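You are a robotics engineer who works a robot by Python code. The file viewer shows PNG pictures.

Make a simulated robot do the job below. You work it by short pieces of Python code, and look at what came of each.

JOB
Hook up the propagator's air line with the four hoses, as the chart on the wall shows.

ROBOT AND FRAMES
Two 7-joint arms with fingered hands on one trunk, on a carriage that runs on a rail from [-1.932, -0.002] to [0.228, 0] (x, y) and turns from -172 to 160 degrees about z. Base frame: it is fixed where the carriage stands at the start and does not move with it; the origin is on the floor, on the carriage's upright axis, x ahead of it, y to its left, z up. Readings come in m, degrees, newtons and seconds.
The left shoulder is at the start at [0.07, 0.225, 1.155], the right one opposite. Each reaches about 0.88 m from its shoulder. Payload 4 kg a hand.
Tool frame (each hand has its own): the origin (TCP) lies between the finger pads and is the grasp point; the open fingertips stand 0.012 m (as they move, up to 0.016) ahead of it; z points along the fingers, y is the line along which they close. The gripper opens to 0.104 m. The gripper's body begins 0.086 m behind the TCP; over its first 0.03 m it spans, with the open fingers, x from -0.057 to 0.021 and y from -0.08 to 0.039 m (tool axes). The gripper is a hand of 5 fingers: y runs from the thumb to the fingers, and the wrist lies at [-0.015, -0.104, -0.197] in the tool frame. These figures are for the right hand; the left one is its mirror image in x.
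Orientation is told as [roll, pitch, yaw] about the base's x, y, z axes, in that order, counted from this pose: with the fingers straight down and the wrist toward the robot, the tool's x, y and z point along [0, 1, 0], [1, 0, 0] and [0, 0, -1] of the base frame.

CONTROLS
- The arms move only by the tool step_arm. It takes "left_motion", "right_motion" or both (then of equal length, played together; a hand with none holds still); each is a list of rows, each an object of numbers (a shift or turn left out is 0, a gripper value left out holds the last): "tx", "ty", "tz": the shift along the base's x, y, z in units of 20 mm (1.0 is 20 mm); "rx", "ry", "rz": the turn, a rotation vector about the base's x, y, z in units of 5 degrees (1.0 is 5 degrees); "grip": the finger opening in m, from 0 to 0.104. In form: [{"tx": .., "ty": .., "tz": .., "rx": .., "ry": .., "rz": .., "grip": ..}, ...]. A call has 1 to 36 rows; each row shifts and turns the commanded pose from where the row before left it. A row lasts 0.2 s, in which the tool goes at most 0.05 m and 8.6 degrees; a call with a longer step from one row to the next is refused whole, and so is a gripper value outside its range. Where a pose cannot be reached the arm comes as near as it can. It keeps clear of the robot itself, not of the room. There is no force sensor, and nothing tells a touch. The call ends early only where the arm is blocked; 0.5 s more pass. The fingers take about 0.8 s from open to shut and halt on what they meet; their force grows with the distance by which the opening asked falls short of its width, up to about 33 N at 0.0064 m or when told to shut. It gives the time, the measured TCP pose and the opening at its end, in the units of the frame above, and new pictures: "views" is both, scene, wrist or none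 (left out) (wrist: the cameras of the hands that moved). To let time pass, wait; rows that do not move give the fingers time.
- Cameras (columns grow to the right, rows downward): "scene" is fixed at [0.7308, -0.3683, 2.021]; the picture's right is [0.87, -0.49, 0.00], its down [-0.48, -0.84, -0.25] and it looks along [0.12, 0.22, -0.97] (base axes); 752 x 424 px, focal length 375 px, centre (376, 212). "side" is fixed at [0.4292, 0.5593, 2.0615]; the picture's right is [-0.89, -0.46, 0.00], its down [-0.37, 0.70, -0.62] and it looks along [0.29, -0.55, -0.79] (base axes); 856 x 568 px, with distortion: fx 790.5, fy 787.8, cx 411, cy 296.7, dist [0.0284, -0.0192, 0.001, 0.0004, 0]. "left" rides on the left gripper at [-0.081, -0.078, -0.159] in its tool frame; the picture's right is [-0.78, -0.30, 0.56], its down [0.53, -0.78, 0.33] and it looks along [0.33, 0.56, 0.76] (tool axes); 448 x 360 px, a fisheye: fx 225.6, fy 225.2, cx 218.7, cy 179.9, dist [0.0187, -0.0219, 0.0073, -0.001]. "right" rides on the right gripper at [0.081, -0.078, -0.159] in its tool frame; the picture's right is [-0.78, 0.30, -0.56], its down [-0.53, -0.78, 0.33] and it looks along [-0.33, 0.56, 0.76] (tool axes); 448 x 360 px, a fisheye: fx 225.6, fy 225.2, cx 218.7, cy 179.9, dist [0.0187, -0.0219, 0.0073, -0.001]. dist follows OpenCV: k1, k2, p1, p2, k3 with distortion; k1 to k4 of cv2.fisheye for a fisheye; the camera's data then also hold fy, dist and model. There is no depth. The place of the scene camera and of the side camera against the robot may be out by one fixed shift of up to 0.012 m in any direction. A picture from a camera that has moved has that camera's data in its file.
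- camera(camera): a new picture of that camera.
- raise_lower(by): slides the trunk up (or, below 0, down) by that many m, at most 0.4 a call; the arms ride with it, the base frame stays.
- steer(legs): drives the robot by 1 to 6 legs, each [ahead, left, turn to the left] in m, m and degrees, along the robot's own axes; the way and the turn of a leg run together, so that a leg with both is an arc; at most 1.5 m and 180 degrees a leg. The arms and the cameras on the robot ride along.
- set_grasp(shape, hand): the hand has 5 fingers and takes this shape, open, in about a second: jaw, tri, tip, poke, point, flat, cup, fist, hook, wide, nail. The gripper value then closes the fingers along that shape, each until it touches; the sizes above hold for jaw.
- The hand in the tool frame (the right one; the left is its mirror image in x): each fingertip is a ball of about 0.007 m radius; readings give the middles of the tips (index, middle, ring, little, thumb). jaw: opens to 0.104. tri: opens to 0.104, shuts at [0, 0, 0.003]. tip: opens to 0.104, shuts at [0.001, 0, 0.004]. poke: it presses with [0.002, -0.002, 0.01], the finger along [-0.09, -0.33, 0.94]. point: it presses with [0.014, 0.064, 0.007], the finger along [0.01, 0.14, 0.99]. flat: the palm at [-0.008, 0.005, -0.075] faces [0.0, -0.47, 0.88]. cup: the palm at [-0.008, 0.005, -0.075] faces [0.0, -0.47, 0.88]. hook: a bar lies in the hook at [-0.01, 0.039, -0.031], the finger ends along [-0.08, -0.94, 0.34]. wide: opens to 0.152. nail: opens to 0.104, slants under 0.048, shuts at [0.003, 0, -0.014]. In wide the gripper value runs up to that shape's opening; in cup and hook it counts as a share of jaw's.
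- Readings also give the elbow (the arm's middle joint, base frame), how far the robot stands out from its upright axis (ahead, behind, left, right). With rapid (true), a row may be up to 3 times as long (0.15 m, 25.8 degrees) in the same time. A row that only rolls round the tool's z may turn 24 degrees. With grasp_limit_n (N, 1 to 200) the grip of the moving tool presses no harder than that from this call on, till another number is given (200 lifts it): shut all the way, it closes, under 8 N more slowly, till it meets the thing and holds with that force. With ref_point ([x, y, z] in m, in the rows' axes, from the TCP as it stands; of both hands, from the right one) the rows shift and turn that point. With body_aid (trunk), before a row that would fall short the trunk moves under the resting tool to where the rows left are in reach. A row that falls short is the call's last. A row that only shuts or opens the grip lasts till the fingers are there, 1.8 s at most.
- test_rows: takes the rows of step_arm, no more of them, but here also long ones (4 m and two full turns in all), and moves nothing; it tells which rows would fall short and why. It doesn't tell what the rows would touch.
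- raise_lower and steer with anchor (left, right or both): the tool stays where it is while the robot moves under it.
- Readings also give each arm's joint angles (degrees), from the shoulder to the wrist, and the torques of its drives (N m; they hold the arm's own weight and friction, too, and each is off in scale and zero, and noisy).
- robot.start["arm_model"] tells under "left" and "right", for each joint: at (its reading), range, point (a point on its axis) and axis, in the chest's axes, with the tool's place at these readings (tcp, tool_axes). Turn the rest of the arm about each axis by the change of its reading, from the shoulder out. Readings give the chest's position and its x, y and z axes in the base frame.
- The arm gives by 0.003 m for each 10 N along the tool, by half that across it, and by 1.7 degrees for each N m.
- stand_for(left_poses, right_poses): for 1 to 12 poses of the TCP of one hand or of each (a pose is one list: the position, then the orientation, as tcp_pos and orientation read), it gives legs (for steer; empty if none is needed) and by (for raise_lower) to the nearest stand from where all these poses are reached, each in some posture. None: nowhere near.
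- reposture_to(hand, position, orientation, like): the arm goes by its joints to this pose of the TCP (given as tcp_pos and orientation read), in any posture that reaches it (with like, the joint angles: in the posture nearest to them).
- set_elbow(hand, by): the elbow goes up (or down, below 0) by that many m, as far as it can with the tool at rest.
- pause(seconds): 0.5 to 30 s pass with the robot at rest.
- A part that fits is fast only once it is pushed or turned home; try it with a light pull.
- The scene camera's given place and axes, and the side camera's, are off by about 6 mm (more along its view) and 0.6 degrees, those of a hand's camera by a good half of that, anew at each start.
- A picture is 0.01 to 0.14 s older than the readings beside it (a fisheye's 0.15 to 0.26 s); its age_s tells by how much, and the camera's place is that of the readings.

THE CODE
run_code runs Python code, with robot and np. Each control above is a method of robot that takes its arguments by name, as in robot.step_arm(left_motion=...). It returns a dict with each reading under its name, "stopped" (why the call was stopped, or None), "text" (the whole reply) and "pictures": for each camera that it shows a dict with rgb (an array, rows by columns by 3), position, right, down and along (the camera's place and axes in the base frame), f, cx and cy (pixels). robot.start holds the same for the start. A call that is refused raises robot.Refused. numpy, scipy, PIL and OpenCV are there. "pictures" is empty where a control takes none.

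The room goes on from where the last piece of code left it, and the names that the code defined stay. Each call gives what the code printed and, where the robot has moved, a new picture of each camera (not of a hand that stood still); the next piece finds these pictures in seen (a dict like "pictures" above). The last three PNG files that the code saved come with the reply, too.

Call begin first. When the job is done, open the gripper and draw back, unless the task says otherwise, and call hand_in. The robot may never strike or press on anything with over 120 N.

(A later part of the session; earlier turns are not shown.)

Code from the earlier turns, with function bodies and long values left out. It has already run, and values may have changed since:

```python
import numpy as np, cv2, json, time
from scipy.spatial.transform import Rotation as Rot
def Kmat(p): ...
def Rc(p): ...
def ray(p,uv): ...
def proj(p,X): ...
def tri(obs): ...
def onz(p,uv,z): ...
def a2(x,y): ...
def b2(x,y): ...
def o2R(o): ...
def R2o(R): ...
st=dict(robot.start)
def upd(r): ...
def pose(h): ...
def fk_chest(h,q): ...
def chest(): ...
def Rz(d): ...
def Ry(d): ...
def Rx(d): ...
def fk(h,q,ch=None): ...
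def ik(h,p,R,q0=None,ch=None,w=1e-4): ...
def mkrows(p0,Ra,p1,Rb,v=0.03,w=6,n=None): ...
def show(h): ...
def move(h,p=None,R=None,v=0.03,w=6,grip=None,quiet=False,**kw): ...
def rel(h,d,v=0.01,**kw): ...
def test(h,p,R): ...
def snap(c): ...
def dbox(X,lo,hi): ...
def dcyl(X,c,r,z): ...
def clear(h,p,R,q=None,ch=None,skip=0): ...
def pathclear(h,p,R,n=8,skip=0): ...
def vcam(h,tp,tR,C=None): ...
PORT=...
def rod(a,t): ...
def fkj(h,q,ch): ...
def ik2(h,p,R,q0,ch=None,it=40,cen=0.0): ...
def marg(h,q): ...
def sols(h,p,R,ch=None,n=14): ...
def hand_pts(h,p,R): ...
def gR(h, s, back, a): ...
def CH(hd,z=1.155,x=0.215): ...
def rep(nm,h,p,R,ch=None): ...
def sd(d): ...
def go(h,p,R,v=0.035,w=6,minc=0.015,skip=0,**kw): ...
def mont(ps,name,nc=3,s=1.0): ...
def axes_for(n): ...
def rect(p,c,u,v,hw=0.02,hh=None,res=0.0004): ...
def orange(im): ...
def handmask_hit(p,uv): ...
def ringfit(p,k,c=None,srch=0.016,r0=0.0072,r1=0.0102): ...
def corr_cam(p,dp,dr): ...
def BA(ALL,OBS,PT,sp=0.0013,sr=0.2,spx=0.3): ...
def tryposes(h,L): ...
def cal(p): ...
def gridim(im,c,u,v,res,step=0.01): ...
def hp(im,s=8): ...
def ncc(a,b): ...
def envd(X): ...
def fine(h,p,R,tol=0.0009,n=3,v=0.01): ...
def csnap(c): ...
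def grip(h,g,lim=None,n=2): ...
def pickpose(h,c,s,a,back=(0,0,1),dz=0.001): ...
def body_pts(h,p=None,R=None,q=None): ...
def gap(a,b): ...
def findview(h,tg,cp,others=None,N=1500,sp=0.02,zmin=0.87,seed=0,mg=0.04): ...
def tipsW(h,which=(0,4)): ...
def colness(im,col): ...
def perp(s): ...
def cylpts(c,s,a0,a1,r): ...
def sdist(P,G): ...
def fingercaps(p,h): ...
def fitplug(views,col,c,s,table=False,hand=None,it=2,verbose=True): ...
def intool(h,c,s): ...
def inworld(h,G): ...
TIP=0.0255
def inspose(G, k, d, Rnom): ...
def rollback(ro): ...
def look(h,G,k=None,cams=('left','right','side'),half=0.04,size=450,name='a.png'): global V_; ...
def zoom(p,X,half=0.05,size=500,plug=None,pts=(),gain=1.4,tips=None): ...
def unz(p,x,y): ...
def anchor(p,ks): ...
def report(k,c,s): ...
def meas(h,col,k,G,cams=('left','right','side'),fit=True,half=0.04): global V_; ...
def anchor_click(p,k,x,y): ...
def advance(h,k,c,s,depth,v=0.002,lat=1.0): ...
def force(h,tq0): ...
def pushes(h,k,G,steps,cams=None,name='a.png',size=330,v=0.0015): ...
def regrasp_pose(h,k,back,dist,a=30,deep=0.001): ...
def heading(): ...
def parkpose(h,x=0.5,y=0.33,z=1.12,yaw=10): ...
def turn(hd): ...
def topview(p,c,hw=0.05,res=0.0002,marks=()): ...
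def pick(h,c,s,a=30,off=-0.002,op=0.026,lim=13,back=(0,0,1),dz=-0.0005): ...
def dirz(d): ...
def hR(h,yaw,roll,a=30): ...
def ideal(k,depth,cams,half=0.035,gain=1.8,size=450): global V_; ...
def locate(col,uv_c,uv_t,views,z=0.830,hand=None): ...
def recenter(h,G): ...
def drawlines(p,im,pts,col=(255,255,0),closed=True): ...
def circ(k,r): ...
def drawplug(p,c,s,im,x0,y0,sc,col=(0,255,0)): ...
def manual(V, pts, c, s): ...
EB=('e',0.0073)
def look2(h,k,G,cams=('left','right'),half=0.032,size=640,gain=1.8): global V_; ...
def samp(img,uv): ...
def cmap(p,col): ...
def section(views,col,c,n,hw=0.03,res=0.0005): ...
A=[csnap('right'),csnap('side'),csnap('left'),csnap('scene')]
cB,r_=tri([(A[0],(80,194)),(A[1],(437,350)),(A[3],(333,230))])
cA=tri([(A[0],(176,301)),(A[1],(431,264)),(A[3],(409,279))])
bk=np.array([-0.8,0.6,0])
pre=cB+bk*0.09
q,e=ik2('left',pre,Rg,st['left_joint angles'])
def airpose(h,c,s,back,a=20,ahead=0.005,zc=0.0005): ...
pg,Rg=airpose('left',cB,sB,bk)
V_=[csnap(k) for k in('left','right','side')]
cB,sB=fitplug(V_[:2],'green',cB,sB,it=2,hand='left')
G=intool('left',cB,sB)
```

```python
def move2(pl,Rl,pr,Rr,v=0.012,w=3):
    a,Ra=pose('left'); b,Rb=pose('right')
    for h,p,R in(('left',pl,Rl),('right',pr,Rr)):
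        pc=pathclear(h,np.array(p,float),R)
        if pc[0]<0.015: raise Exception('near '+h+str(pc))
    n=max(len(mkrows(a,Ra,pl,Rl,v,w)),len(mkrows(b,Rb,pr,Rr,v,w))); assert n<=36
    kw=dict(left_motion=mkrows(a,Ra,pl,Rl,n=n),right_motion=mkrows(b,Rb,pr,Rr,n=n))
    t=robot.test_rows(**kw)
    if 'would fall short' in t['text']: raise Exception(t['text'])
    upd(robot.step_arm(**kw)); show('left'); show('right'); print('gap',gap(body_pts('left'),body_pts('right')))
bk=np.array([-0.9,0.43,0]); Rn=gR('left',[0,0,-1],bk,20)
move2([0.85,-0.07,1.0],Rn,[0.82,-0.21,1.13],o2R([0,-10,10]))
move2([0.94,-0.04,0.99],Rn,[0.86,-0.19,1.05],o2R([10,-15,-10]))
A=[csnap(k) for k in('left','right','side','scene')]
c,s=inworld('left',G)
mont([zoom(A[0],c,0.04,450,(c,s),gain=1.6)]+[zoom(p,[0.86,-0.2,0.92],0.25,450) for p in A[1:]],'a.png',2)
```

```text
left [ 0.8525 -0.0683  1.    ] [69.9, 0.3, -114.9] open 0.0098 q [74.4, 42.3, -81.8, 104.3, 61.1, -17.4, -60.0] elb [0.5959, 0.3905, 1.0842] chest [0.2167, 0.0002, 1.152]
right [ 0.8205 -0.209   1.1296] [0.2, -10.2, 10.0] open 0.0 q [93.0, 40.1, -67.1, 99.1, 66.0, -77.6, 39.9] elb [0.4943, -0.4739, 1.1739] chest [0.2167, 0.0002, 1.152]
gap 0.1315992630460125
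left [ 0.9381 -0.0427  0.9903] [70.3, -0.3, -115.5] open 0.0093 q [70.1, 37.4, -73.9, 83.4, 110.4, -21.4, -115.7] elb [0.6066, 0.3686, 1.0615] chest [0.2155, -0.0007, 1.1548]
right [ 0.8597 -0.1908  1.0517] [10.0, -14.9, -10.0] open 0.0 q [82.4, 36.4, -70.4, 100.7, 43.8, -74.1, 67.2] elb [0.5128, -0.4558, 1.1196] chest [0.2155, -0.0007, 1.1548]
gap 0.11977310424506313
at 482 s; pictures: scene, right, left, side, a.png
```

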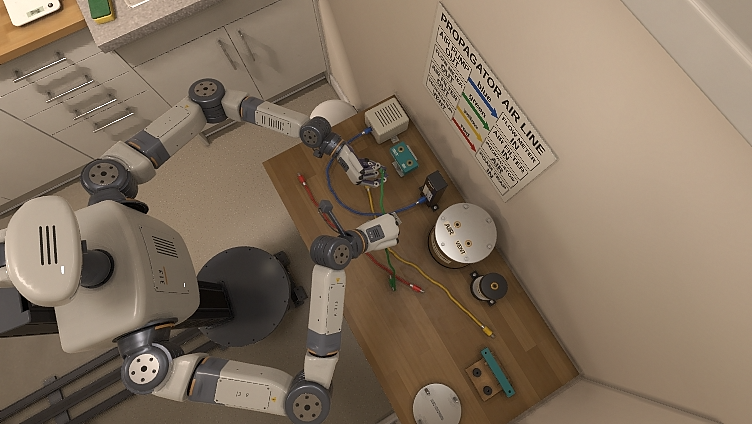

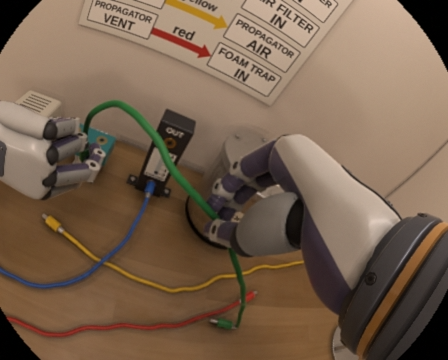

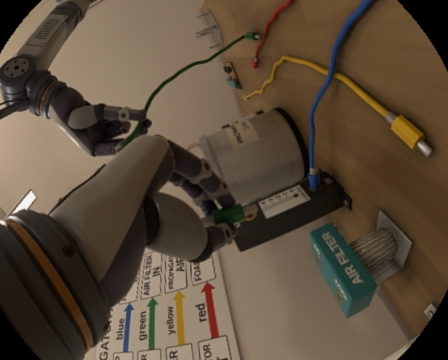

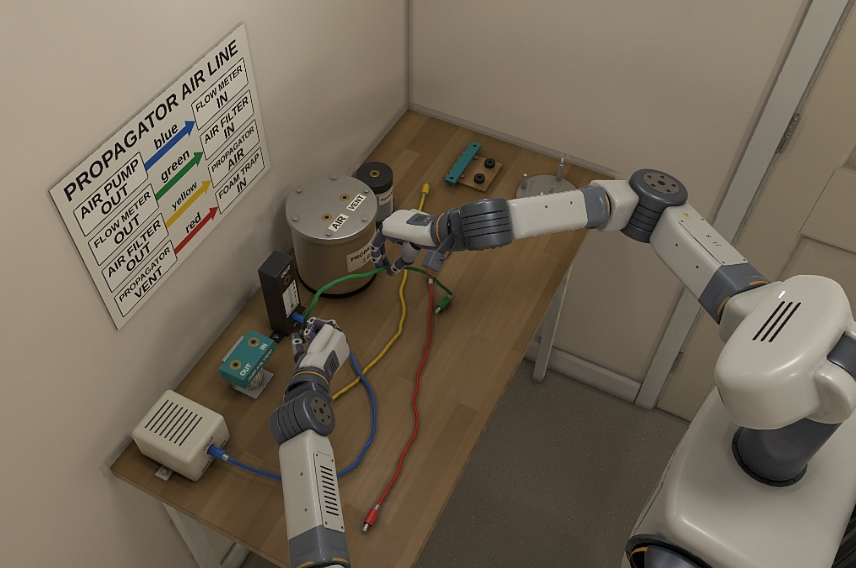

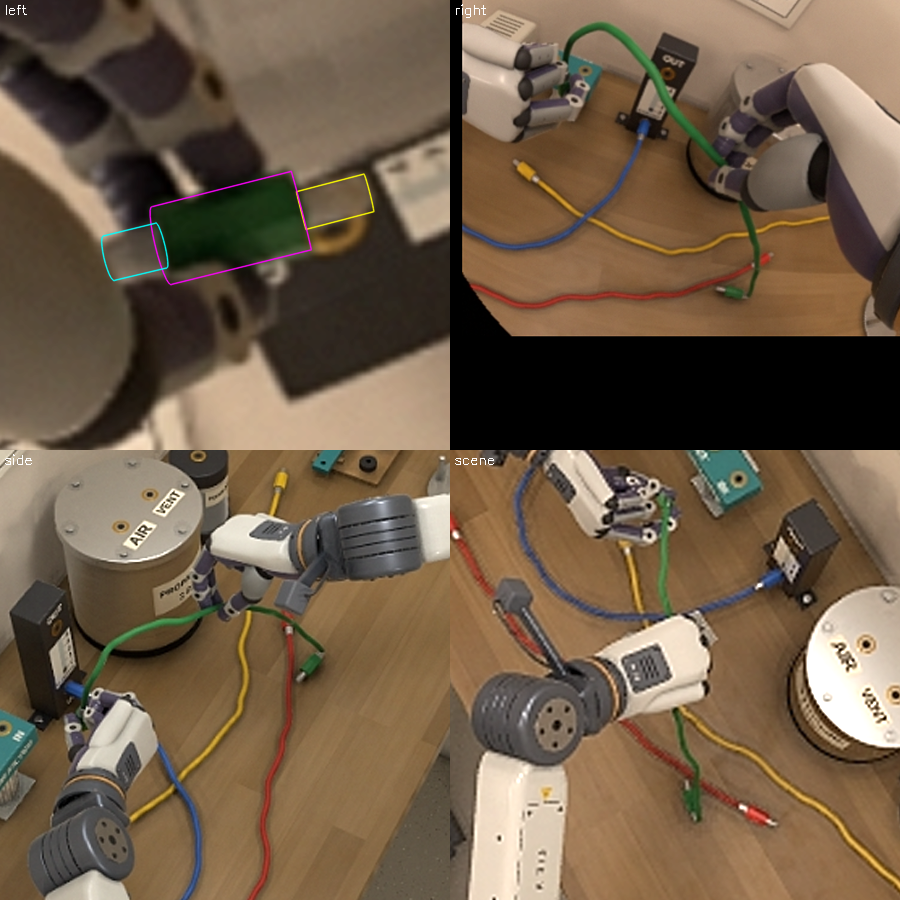

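```python
move2([0.92,-0.06,1.02],Rn,[0.84,-0.23,1.11],o2R([10,-15,-10]))
move2([0.97,-0.04,1.0],Rn,[0.885,-0.17,1.06],o2R([15,-15,-15]),v=0.008)
move2([1.01,-0.03,0.985],Rn,[0.915,-0.15,1.0],o2R([25,-15,-15]),v=0.008)
A=[csnap(k) for k in('left','right','side','scene')]
c,s=inworld('left',G)
mont([zoom(A[0],c,0.04,450,(c,s),gain=1.6)]+[zoom(p,[0.86,-0.2,0.88],0.25,450) for p in A[1:]],'a.png',2)
```

```text
left [ 0.9209 -0.0586  1.0208] [70.0, 0.3, -115.6] open 0.0091 q [79.7, 38.5, -83.3, 88.5, 104.5, -17.5, -101.4] elb [0.613, 0.3707, 1.106] chest [0.2156, 0.0007, 1.1516]
right [ 0.8387 -0.2305  1.1091] [10.0, -15.0, -9.9] open 0.0 q [87.8, 42.2, -67.1, 102.9, 52.3, -76.9, 62.2] elb [0.4856, -0.4775, 1.1515] chest [0.2156, 0.0007, 1.1516]
gap 0.1511252979073128
left [ 0.9687 -0.0396  0.9996] [69.9, 0.2, -115.6] open 0.009 q [71.5, 33.9, -70.9, 75.4, 114.3, -27.1, -120.9] elb [0.6158, 0.3496, 1.0638] chest [0.2169, 0.0008, 1.1499]
right [ 0.8863 -0.1696  1.0593] [14.7, -15.1, -15.0] open 0.0 q [83.8, 31.5, -70.8, 95.0, 42.5, -73.5, 72.5] elb [0.5278, -0.4314, 1.1268] chest [0.2169, 0.0008, 1.1499]
gap 0.10304734771645005
left [ 1.011  -0.0299  0.9854] [69.8, -0.2, -115.5] open 0.0084 q [69.2, 27.7, -64.2, 61.1, 120.2, -34.5, -134.1] elb [0.6283, 0.3172, 1.0523] chest [0.2147, 0.0003, 1.1533]
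right [ 0.9149 -0.1496  1.0023] [25.2, -15.1, -15.2] open 0.0 q [74.4, 30.4, -69.4, 90.0, 37.6, -58.8, 75.8] elb [0.5214, -0.4267, 1.0766] chest [0.2147, 0.0003, 1.1533]
gap 0.08755555716282881
at 497 s; pictures: scene, right, left, side, a.png
```

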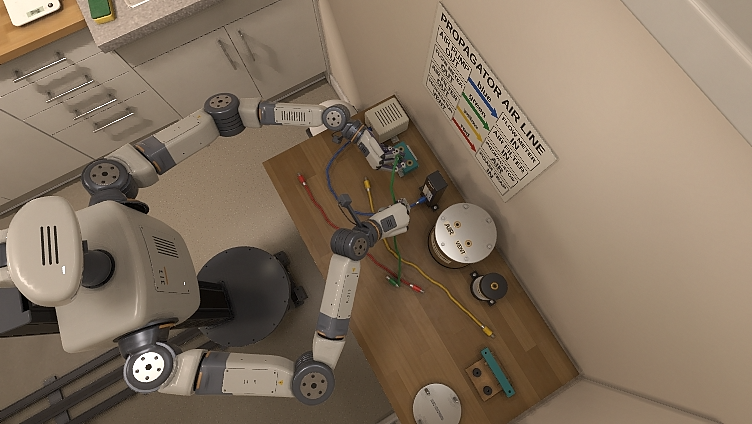

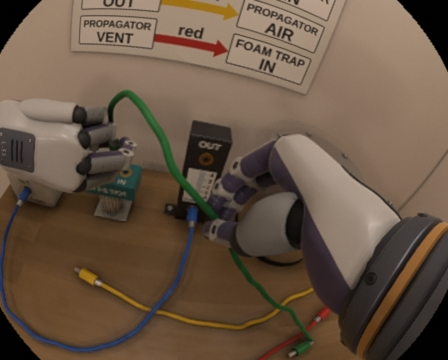

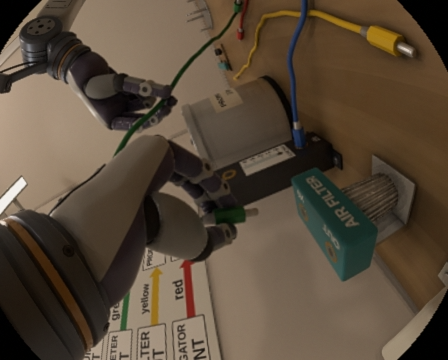

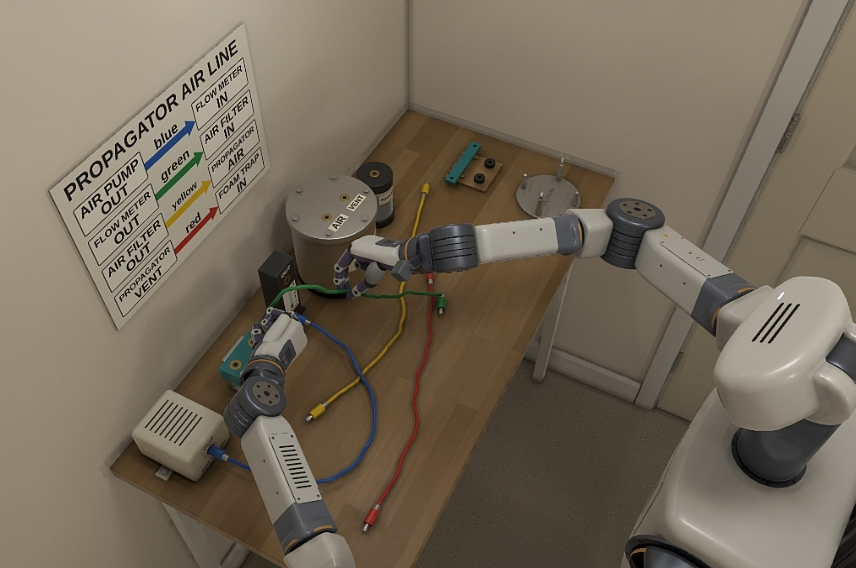

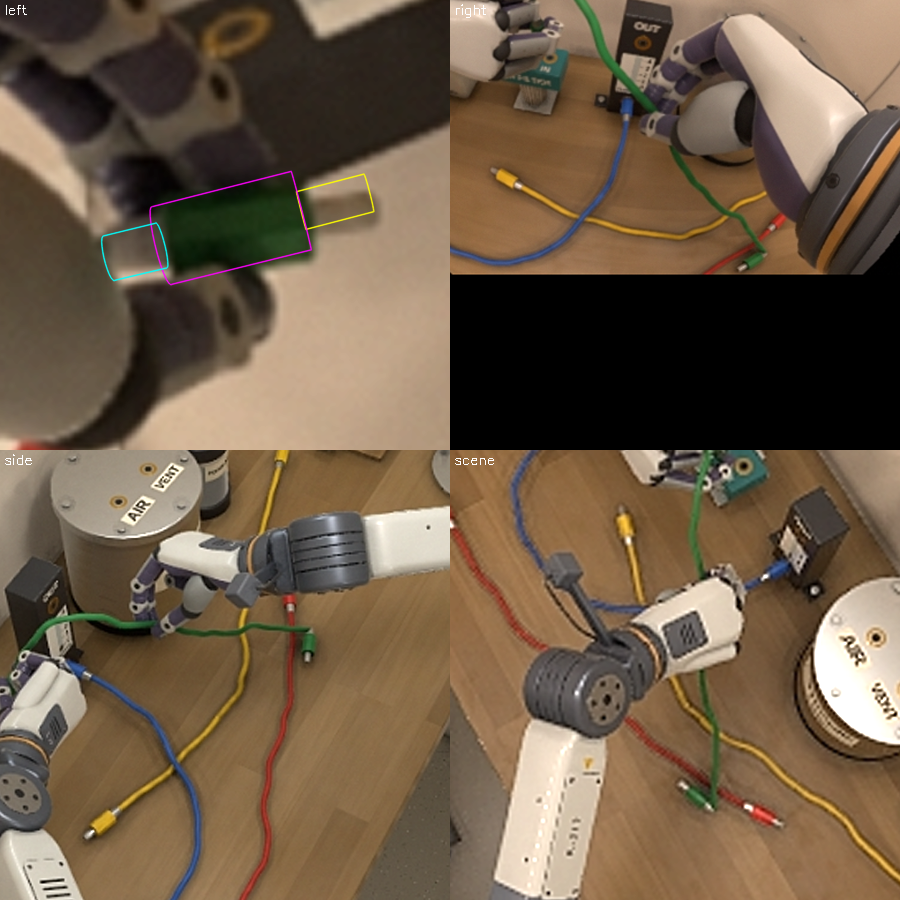

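```python
grip('right',0.04)
rel('right',[-0.02,-0.02,0.05],v=0.015)
pi_,Ri=inspose(G,'fIN',-0.013,Rn); q,e=ik2('left',pi_,Ri,st['left_joint angles']); print(pi_,q,e,clear('left',pi_,Ri,q,skip=2))
oth=[body_pts('left',pi_,Ri,q),body_pts('left')]
v=findview('right',PORT['fIN']+[0,0,0.02],[0.86,-0.25,1.0],others=oth,zmin=0.9,sp=0.025,N=3000)
go('right',[0.85,-0.27,1.08],pose('right')[1],v=0.02)
go('left',*inspose(G,'fIN',0.035,Rn),v=0.008,minc=0.008)
go('left',*inspose(G,'fIN',0.015,Rn),v=0.006,minc=0.008)
print(v)
```

```text
right opening 0.0392 tips [0.0087, 0.0265, 0.004] [-0.0091, 0.0283, 0.0038] [0.0001, -0.0281, 0.0033]
[ 1.0437 -0.0287  0.9302] [  66.9363   16.2814  -55.2927   35.8334  129.1973  -45.5976 -150.7353] 6.493161313400253e-05 (0.01, 'filter', 16)
view right [ 1.0264 -0.1844  1.0808] [-80. -32.  96.] cam [ 0.8654 -0.2394  0.996 ] uv [ 59. 103.] q [ 66.  21. -51.  54. -26.  28.  27.]
right [ 0.8518 -0.27    1.0799] [25.0, -14.9, -15.3] open 0.0391 q [78.5, 50.7, -62.9, 102.2, 54.9, -60.8, 65.2] elb [0.4493, -0.512, 1.1138] chest [0.2161, -0.0004, 1.1514]
   err mm [ 1.8  0.  -0.1] deg [ 0.03  0.1  -0.  ]
left [ 1.0456 -0.0281  0.9764] [67.3, -7.5, -115.4] open 0.008 q [69.9, 19.1, -56.6, 42.0, 126.4, -44.6, -142.7] elb [0.638, 0.2677, 1.0493] chest [0.2161, -0.0004, 1.1514]
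   err mm [ 1.9  0.6 -1.8] deg [-0.21 -0.1  -0.02]
left [ 1.0423 -0.0284  0.9595] [67.0, -7.3, -115.5] open 0.008 q [68.5, 18.6, -55.8, 41.2, 126.2, -44.7, -144.2] elb [0.6346, 0.2666, 1.0427] chest [0.2162, -0.0004, 1.1514]
   err mm [-1.4  0.3  1.3] deg [ 0.1   0.08 -0.16]
(array([ 1.0264, -0.1844,  1.0808]), array([[-0.2294, -0.0913,  0.969 ],
       [ 0.5062,  0.8392,  0.1989],
       [-0.8314,  0.5361, -0.1463]]))
at 511 s; pictures: scene, right, left, side
```

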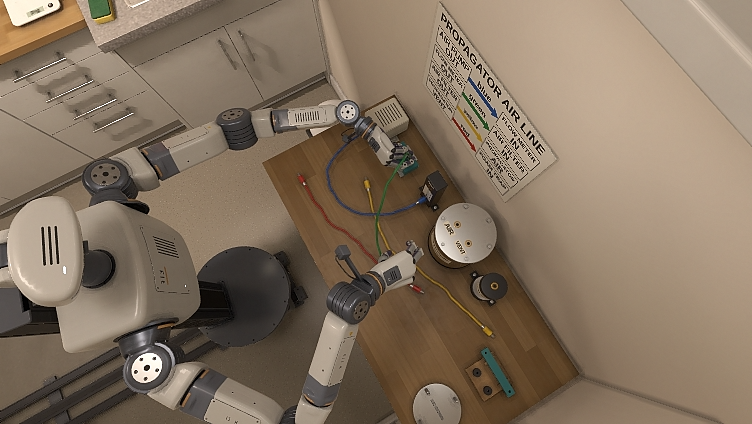

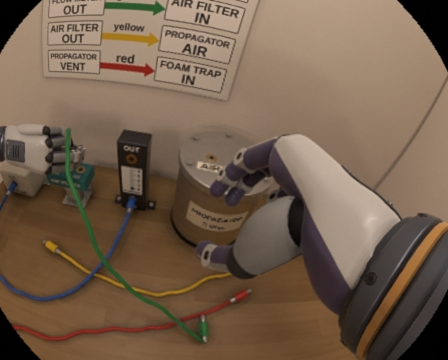

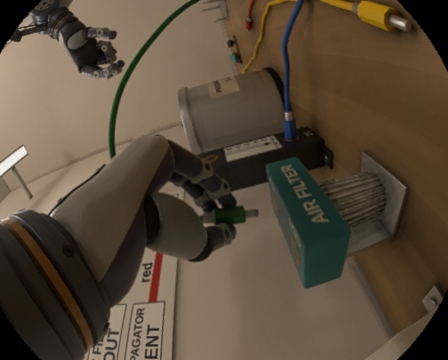

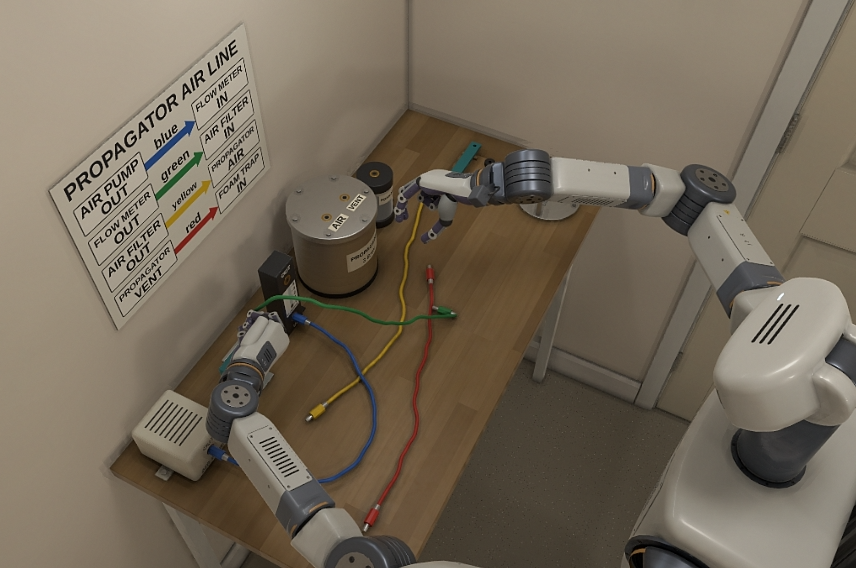

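```python
def polyobs(P,r=0.012):
    P=np.array(P,float); X=np.vstack([np.linspace(a,b,6) for a,b in zip(P[:-1],P[1:])]); return X,np.full(len(X),r)
arch=polyobs([(1.04,-0.03,0.99),(1.0,-0.07,1.05),(0.92,-0.14,0.97),(0.86,-0.22,0.87),(0.80,-0.31,0.83)])
v=findview('right',PORT['fIN']+[0,0,0.02],[0.88,-0.30,1.06],others=oth+[arch],zmin=0.92,sp=0.025,N=4000)
go('right',*v,v=0.02)
c,s=look2('left','fIN',G,half=0.04)
```

```text
view right [ 1.0494 -0.2087  1.1081] [-68. -29.  97.] cam [ 0.8854 -0.2894  1.056 ] uv [ 59. 103.] q [ 90.  18. -98.  29.  13.  47.  29.]
right [ 1.0463 -0.2119  1.1073] [-68.0, -29.2, 97.6] open 0.0391 q [96.6, 15.8, -126.2, 29.1, 44.6, 50.6, 21.1] elb [0.5732, -0.3537, 1.1804] chest [0.215, 0.0013, 1.1506]
   err mm [-3.1 -3.2 -0.8] deg [-0.22  0.13  0.27]
tip rel port mm [-2.4 -1.7 17.5] depth -17.5 angle 0.1 s [-0.0014  0.0017 -1.    ]
at 516 s; pictures: scene, right, side, a.png
```

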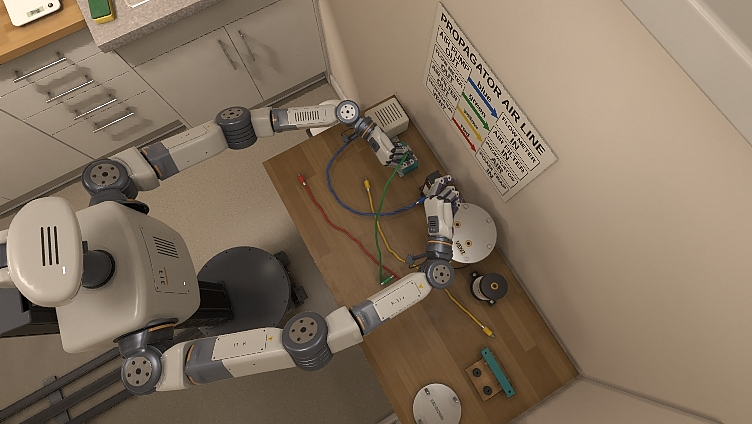

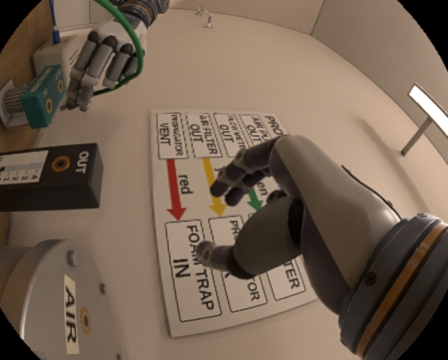

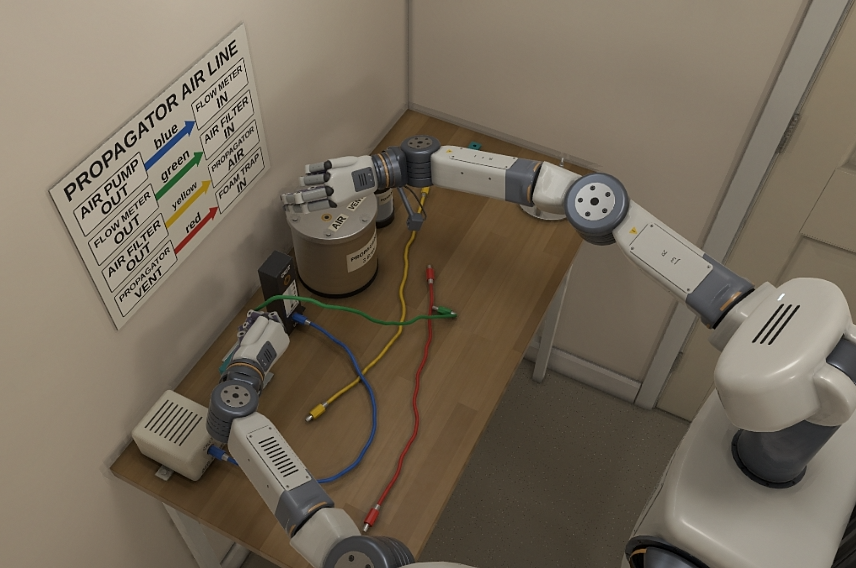

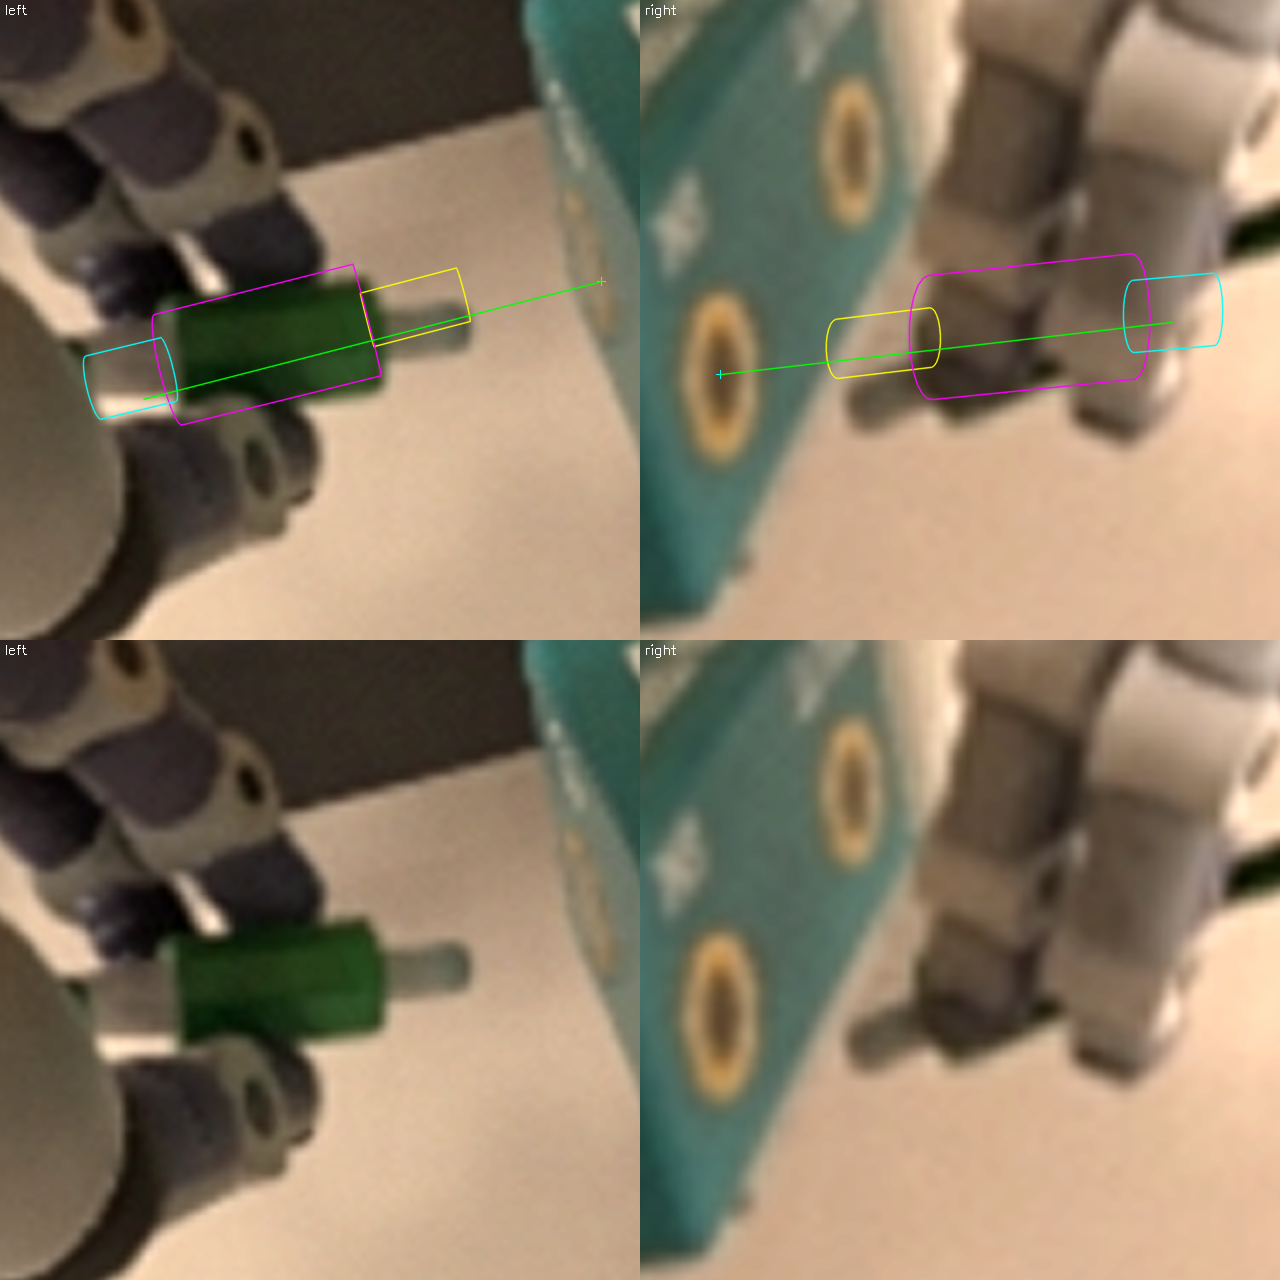

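```python
anchor_click(V_[0],'fIN',592,262)
ES=('e',0.0035)
cm,sm=manual(V_,[(0,472,326,TIP),(0,385,333,0.013),(0,178,352,-0.013),(1,850,412,TIP),(1,912,392,None),(1,965,422,EB),(1,1050,382,EB)],c,s); report('fIN',cm,sm)
G=intool('left',cm,sm); print(G,st['left_fingertips'])
pi_,Ri=inspose(G,'fIN',0.006,pose('left')[1]); q,e=ik2('left',pi_-[0,0,0.019],Ri,st['left_joint angles']); print(R2o(Ri),q,e,clear('left',pi_-[0,0,0.019],Ri,q,skip=2))
go('left',pi_+[0,0,0.006],Ri,v=0.005,w=3,minc=0.005); fine('left',pi_,Ri,v=0.004,n=1,tol=0)
c,s=look2('left','fIN',G,half=0.035)
```

```text
manual [ 1.0437 -0.0297  0.953 ] [ 0.298  -0.0968 -0.9496] tip [ 1.0513 -0.0322  0.9287] res 0.93
tip rel port mm [ 7.1 -1.9 16.5] depth -16.5 angle 18.3 s [ 0.298  -0.0968 -0.9496]
(array([-0.0061, -0.0027,  0.0046]), array([-0.7409, -0.1613,  0.652 ])) [[-0.0085, 0.0112, 0.0041], [0.0079, 0.0099, 0.0029], [0.0258, -0.0045, -0.0653], [0.037, -0.0063, -0.07], [0.0011, -0.0107, 0.0031]]
[  48.6532   -9.2799 -112.832 ] [  80.2281    3.9453  -64.2201    6.9434  129.0541  -61.1261 -138.6376] 0.001087408066034434 (0.018, 'filter', 16)
left [ 1.0454 -0.0303  0.957 ] [48.8, -9.1, -113.1] open 0.008 q [80.3, 8.2, -63.6, 16.2, 125.6, -59.5, -132.5] elb [0.6534, 0.1983, 1.1005] chest [0.2152, 0.0009, 1.1507]
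   err mm [ 1.2  1.5 -0.8] deg [ 0.11 -0.2  -0.24]
fine left [ 1.0431 -0.0329  0.9504] err [-1.1 -1.1 -1.4] [-0.   0.3  0.6] q [79.4, 9.1, -63.8, 18.6, 125.2, -58.2, -130.8]
tip rel port mm [-1.3 -1.1  4.6] depth -4.6 angle 0.3 s [-0.0048 -0.0003 -1.    ]
at 519 s; pictures: scene, left, side, a.png
```

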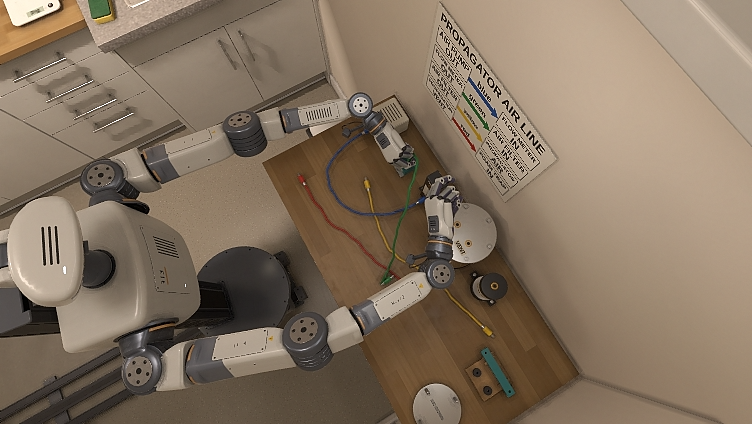

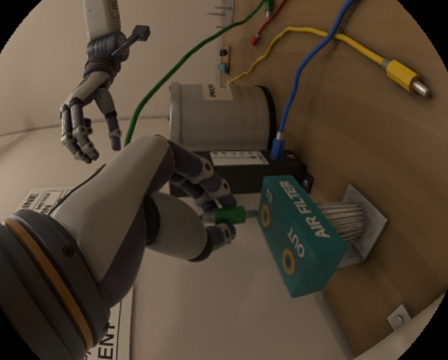

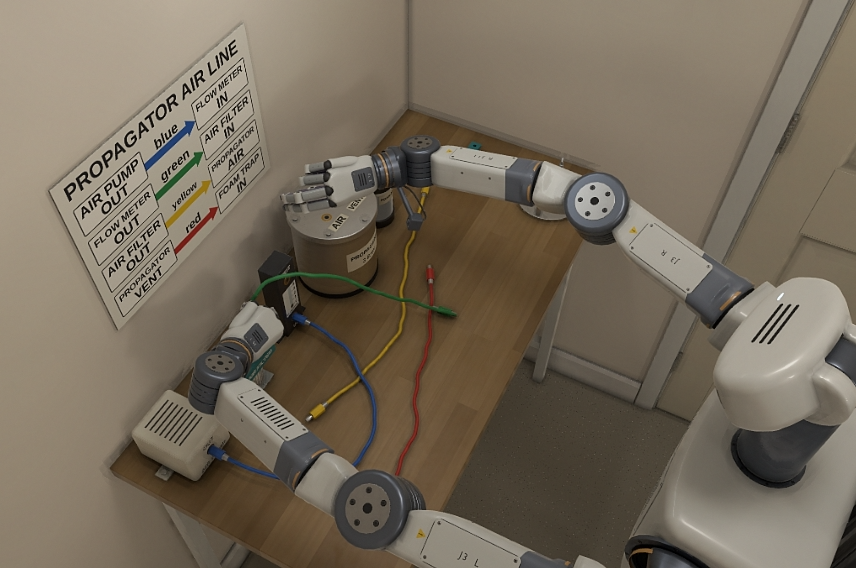

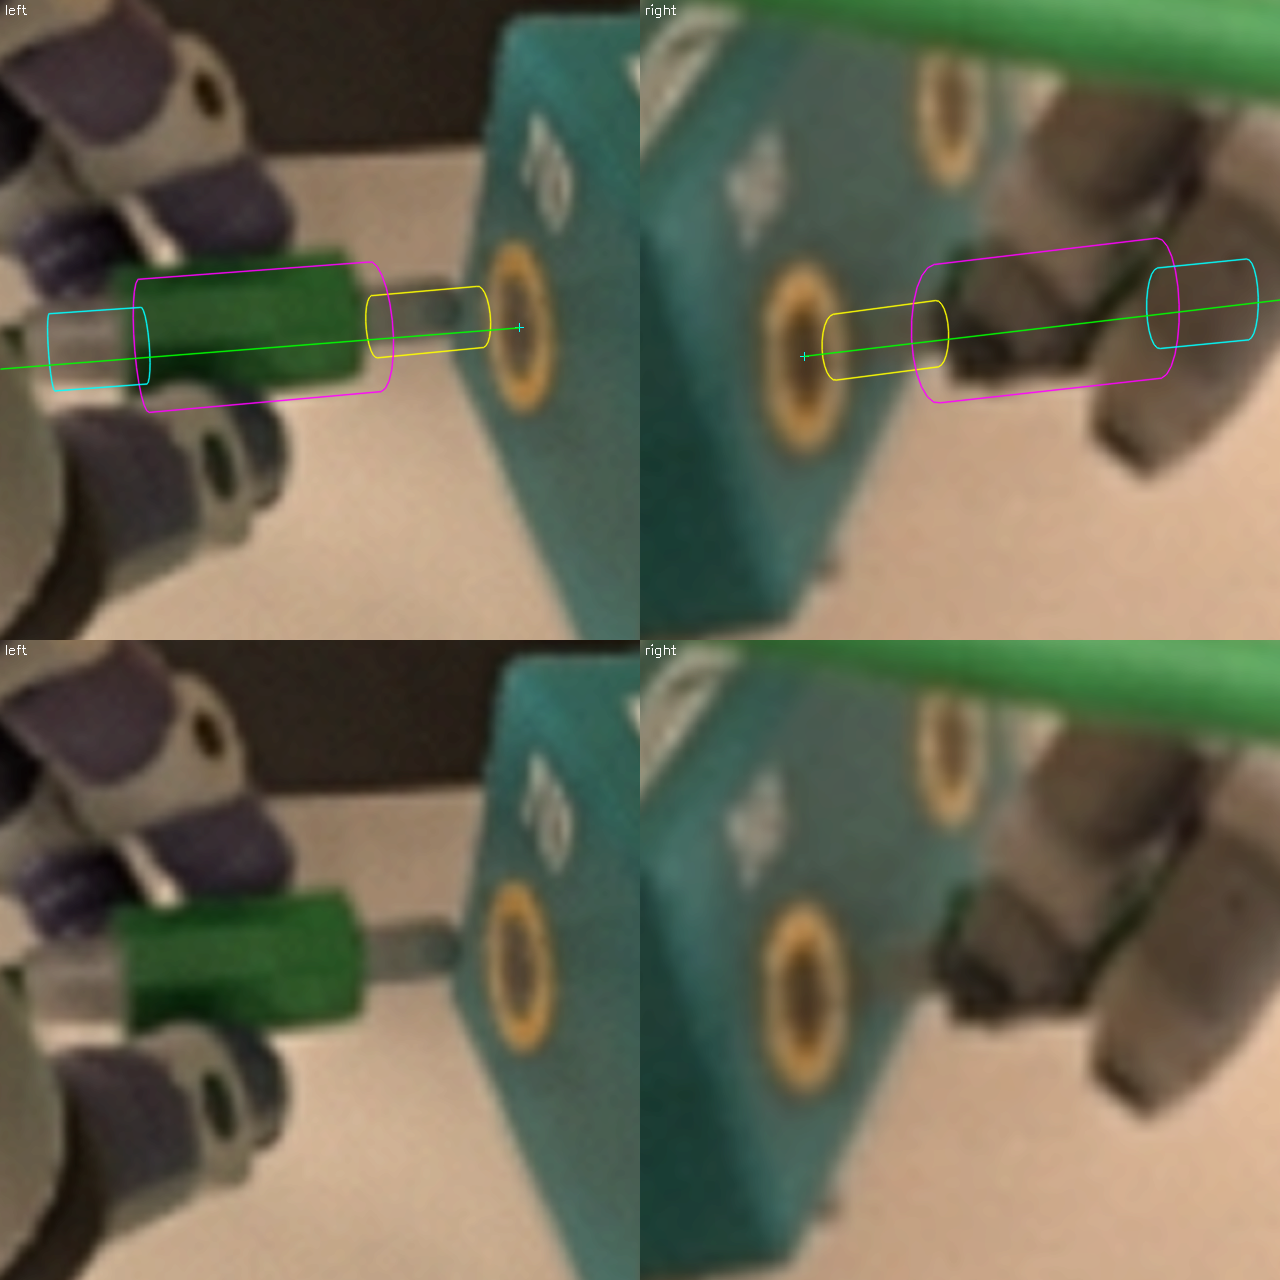

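```python
cm,sm=manual(V_,[(0,462,312,TIP),(0,362,318,0.013),(0,128,332,-0.013),(1,890,324,None),(1,965,252,EB),(1,975,383,EB),(1,1060,378,EB)],c,s); report('fIN',cm,sm)
# keep the measured tip, trust the earlier tilt more
s2=sm*0.4+s*0.6; s2/=np.linalg.norm(s2); G=intool('left',cm+sm*TIP-s2*TIP,s2)
rel('left',[0,0,0.005],v=0.005)
r=upd(robot.steer(legs=[[0.008,0,-7]],anchor='left')); print(heading(),st['robot x, y, heading']); show('left'); show('right')
pi_,Ri=inspose(G,'fIN',0.003,pose('left')[1])
move('left',pi_+[0,0,0.003],Ri,v=0.003,quiet=True); fine('left',pi_,Ri,v=0.003,n=2,tol=0.0007)
c,s=look2('left','fIN',G,half=0.035)
```

```text
manual [ 1.0416 -0.0315  0.9443] [ 0.0017  0.0243 -0.9997] tip [ 1.0416 -0.0309  0.9188] res 0.52
tip rel port mm [-2.6 -0.7  6.5] depth -6.5 angle 1.4 s [ 0.0017  0.0243 -0.9997]
-14.945072562507171 [0.2249, 0.0014, -15.3]
left [ 1.044  -0.0334  0.9557] [48.8, -9.5, -113.0] open 0.0073 q [74.8, 29.7, -66.7, 46.1, 124.3, -49.6, -118.6] elb [0.6759, 0.2694, 1.0775] chest [0.2235, 0.0012, 1.1482]
right [ 1.0228 -0.3137  1.1078] [-68.1, -29.3, 90.3] open 0.0391 q [97.0, 15.9, -126.2, 29.2, 44.5, 50.4, 21.4] elb [0.5335, -0.3962, 1.1745] chest [0.2235, 0.0012, 1.1482]
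fine left [ 1.0465 -0.0313  0.9484] err [0.9 0.7 1.5] [-0.1 -0.2  0.6] q [73.6, 29.4, -65.5, 45.0, 124.6, -49.4, -120.4]
tip rel port mm [1.  0.6 4.5] depth -4.5 angle 0.3 s [ 0.004  -0.0024 -1.    ]
at 525 s; pictures: scene, right, left, side, a.png
```

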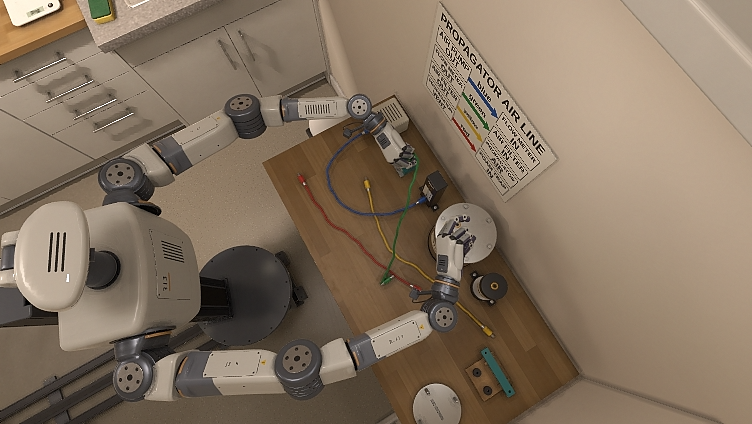

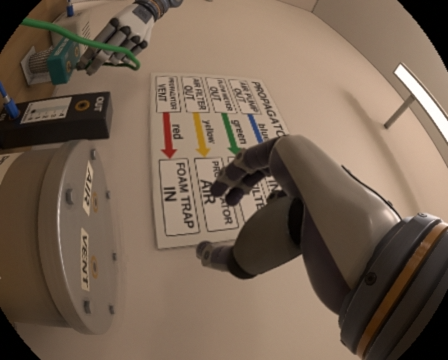

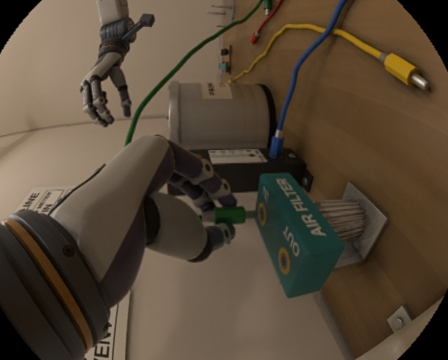

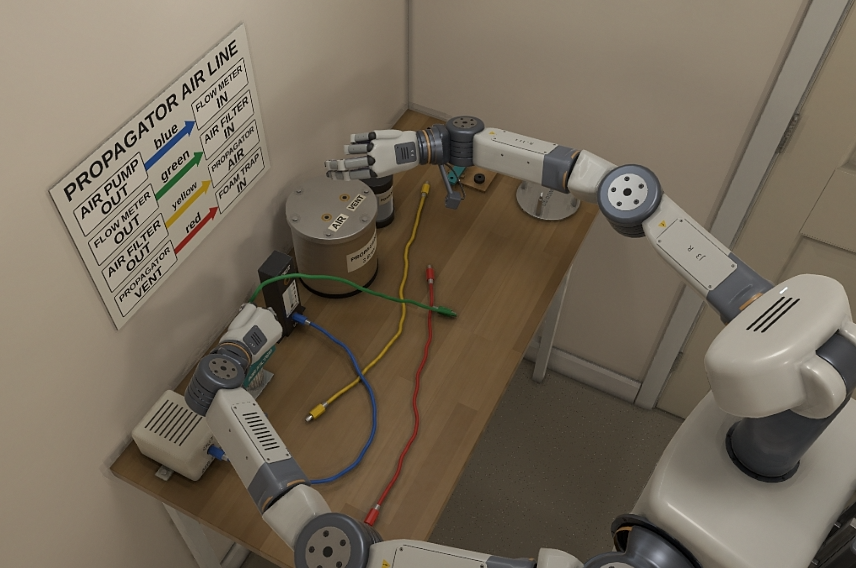

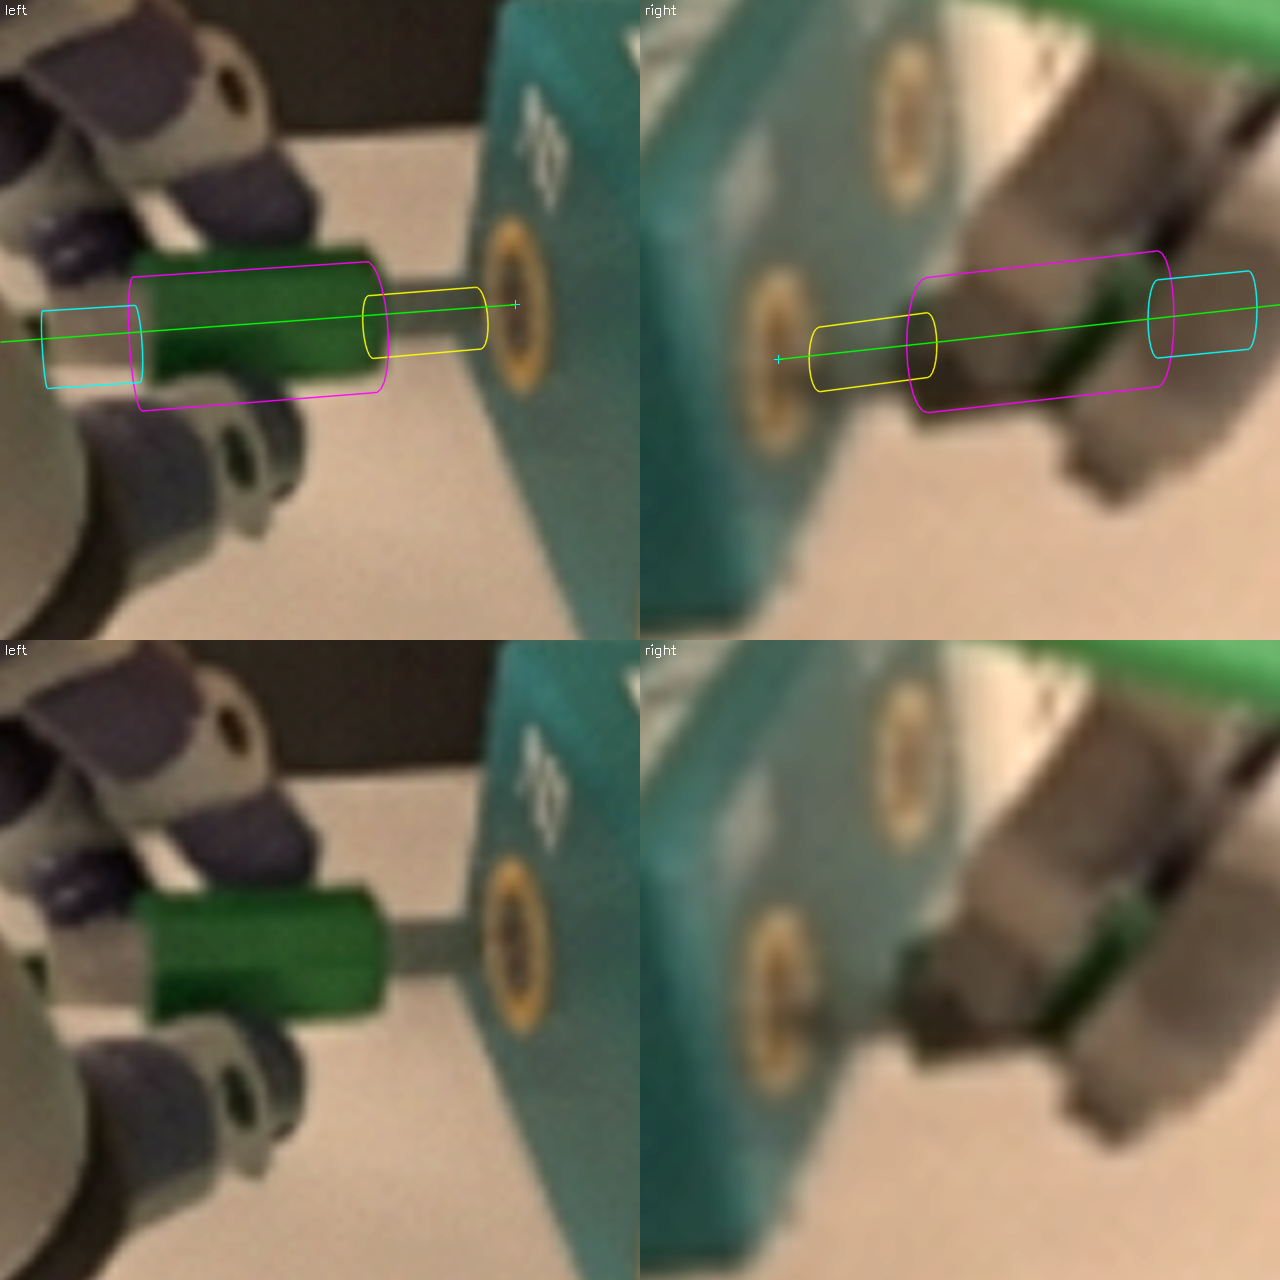

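```python
cm,sm=manual(V_,[(0,478,305,TIP),(0,385,309,0.013),(0,148,319,-0.013),(1,860,402,ES),(1,920,293,EB),(1,925,430,EB),(1,1045,410,EB),(1,1120,258,EB)],c,s); report('fIN',cm,sm)
G=intool('left',cm,sm); t=cm+sm*TIP-PORT['fIN']
rel('left',[-t[0],-t[1],-0.0015],v=0.002)
c,s=look2('left','fIN',G,half=0.035)
```

```text
manual [ 1.0448 -0.0326  0.9405] [ 0.0522 -0.0136 -0.9985] tip [ 1.0461 -0.0329  0.9151] res 0.71
tip rel port mm [ 1.9 -2.7  2.8] depth -2.8 angle 3.1 s [ 0.0522 -0.0136 -0.9985]
tip rel port mm [0.8 0.9 1.5] depth -1.5 angle 3.4 s [ 0.057  -0.0156 -0.9983]
at 526 s; pictures: scene, left, side, a.png
```

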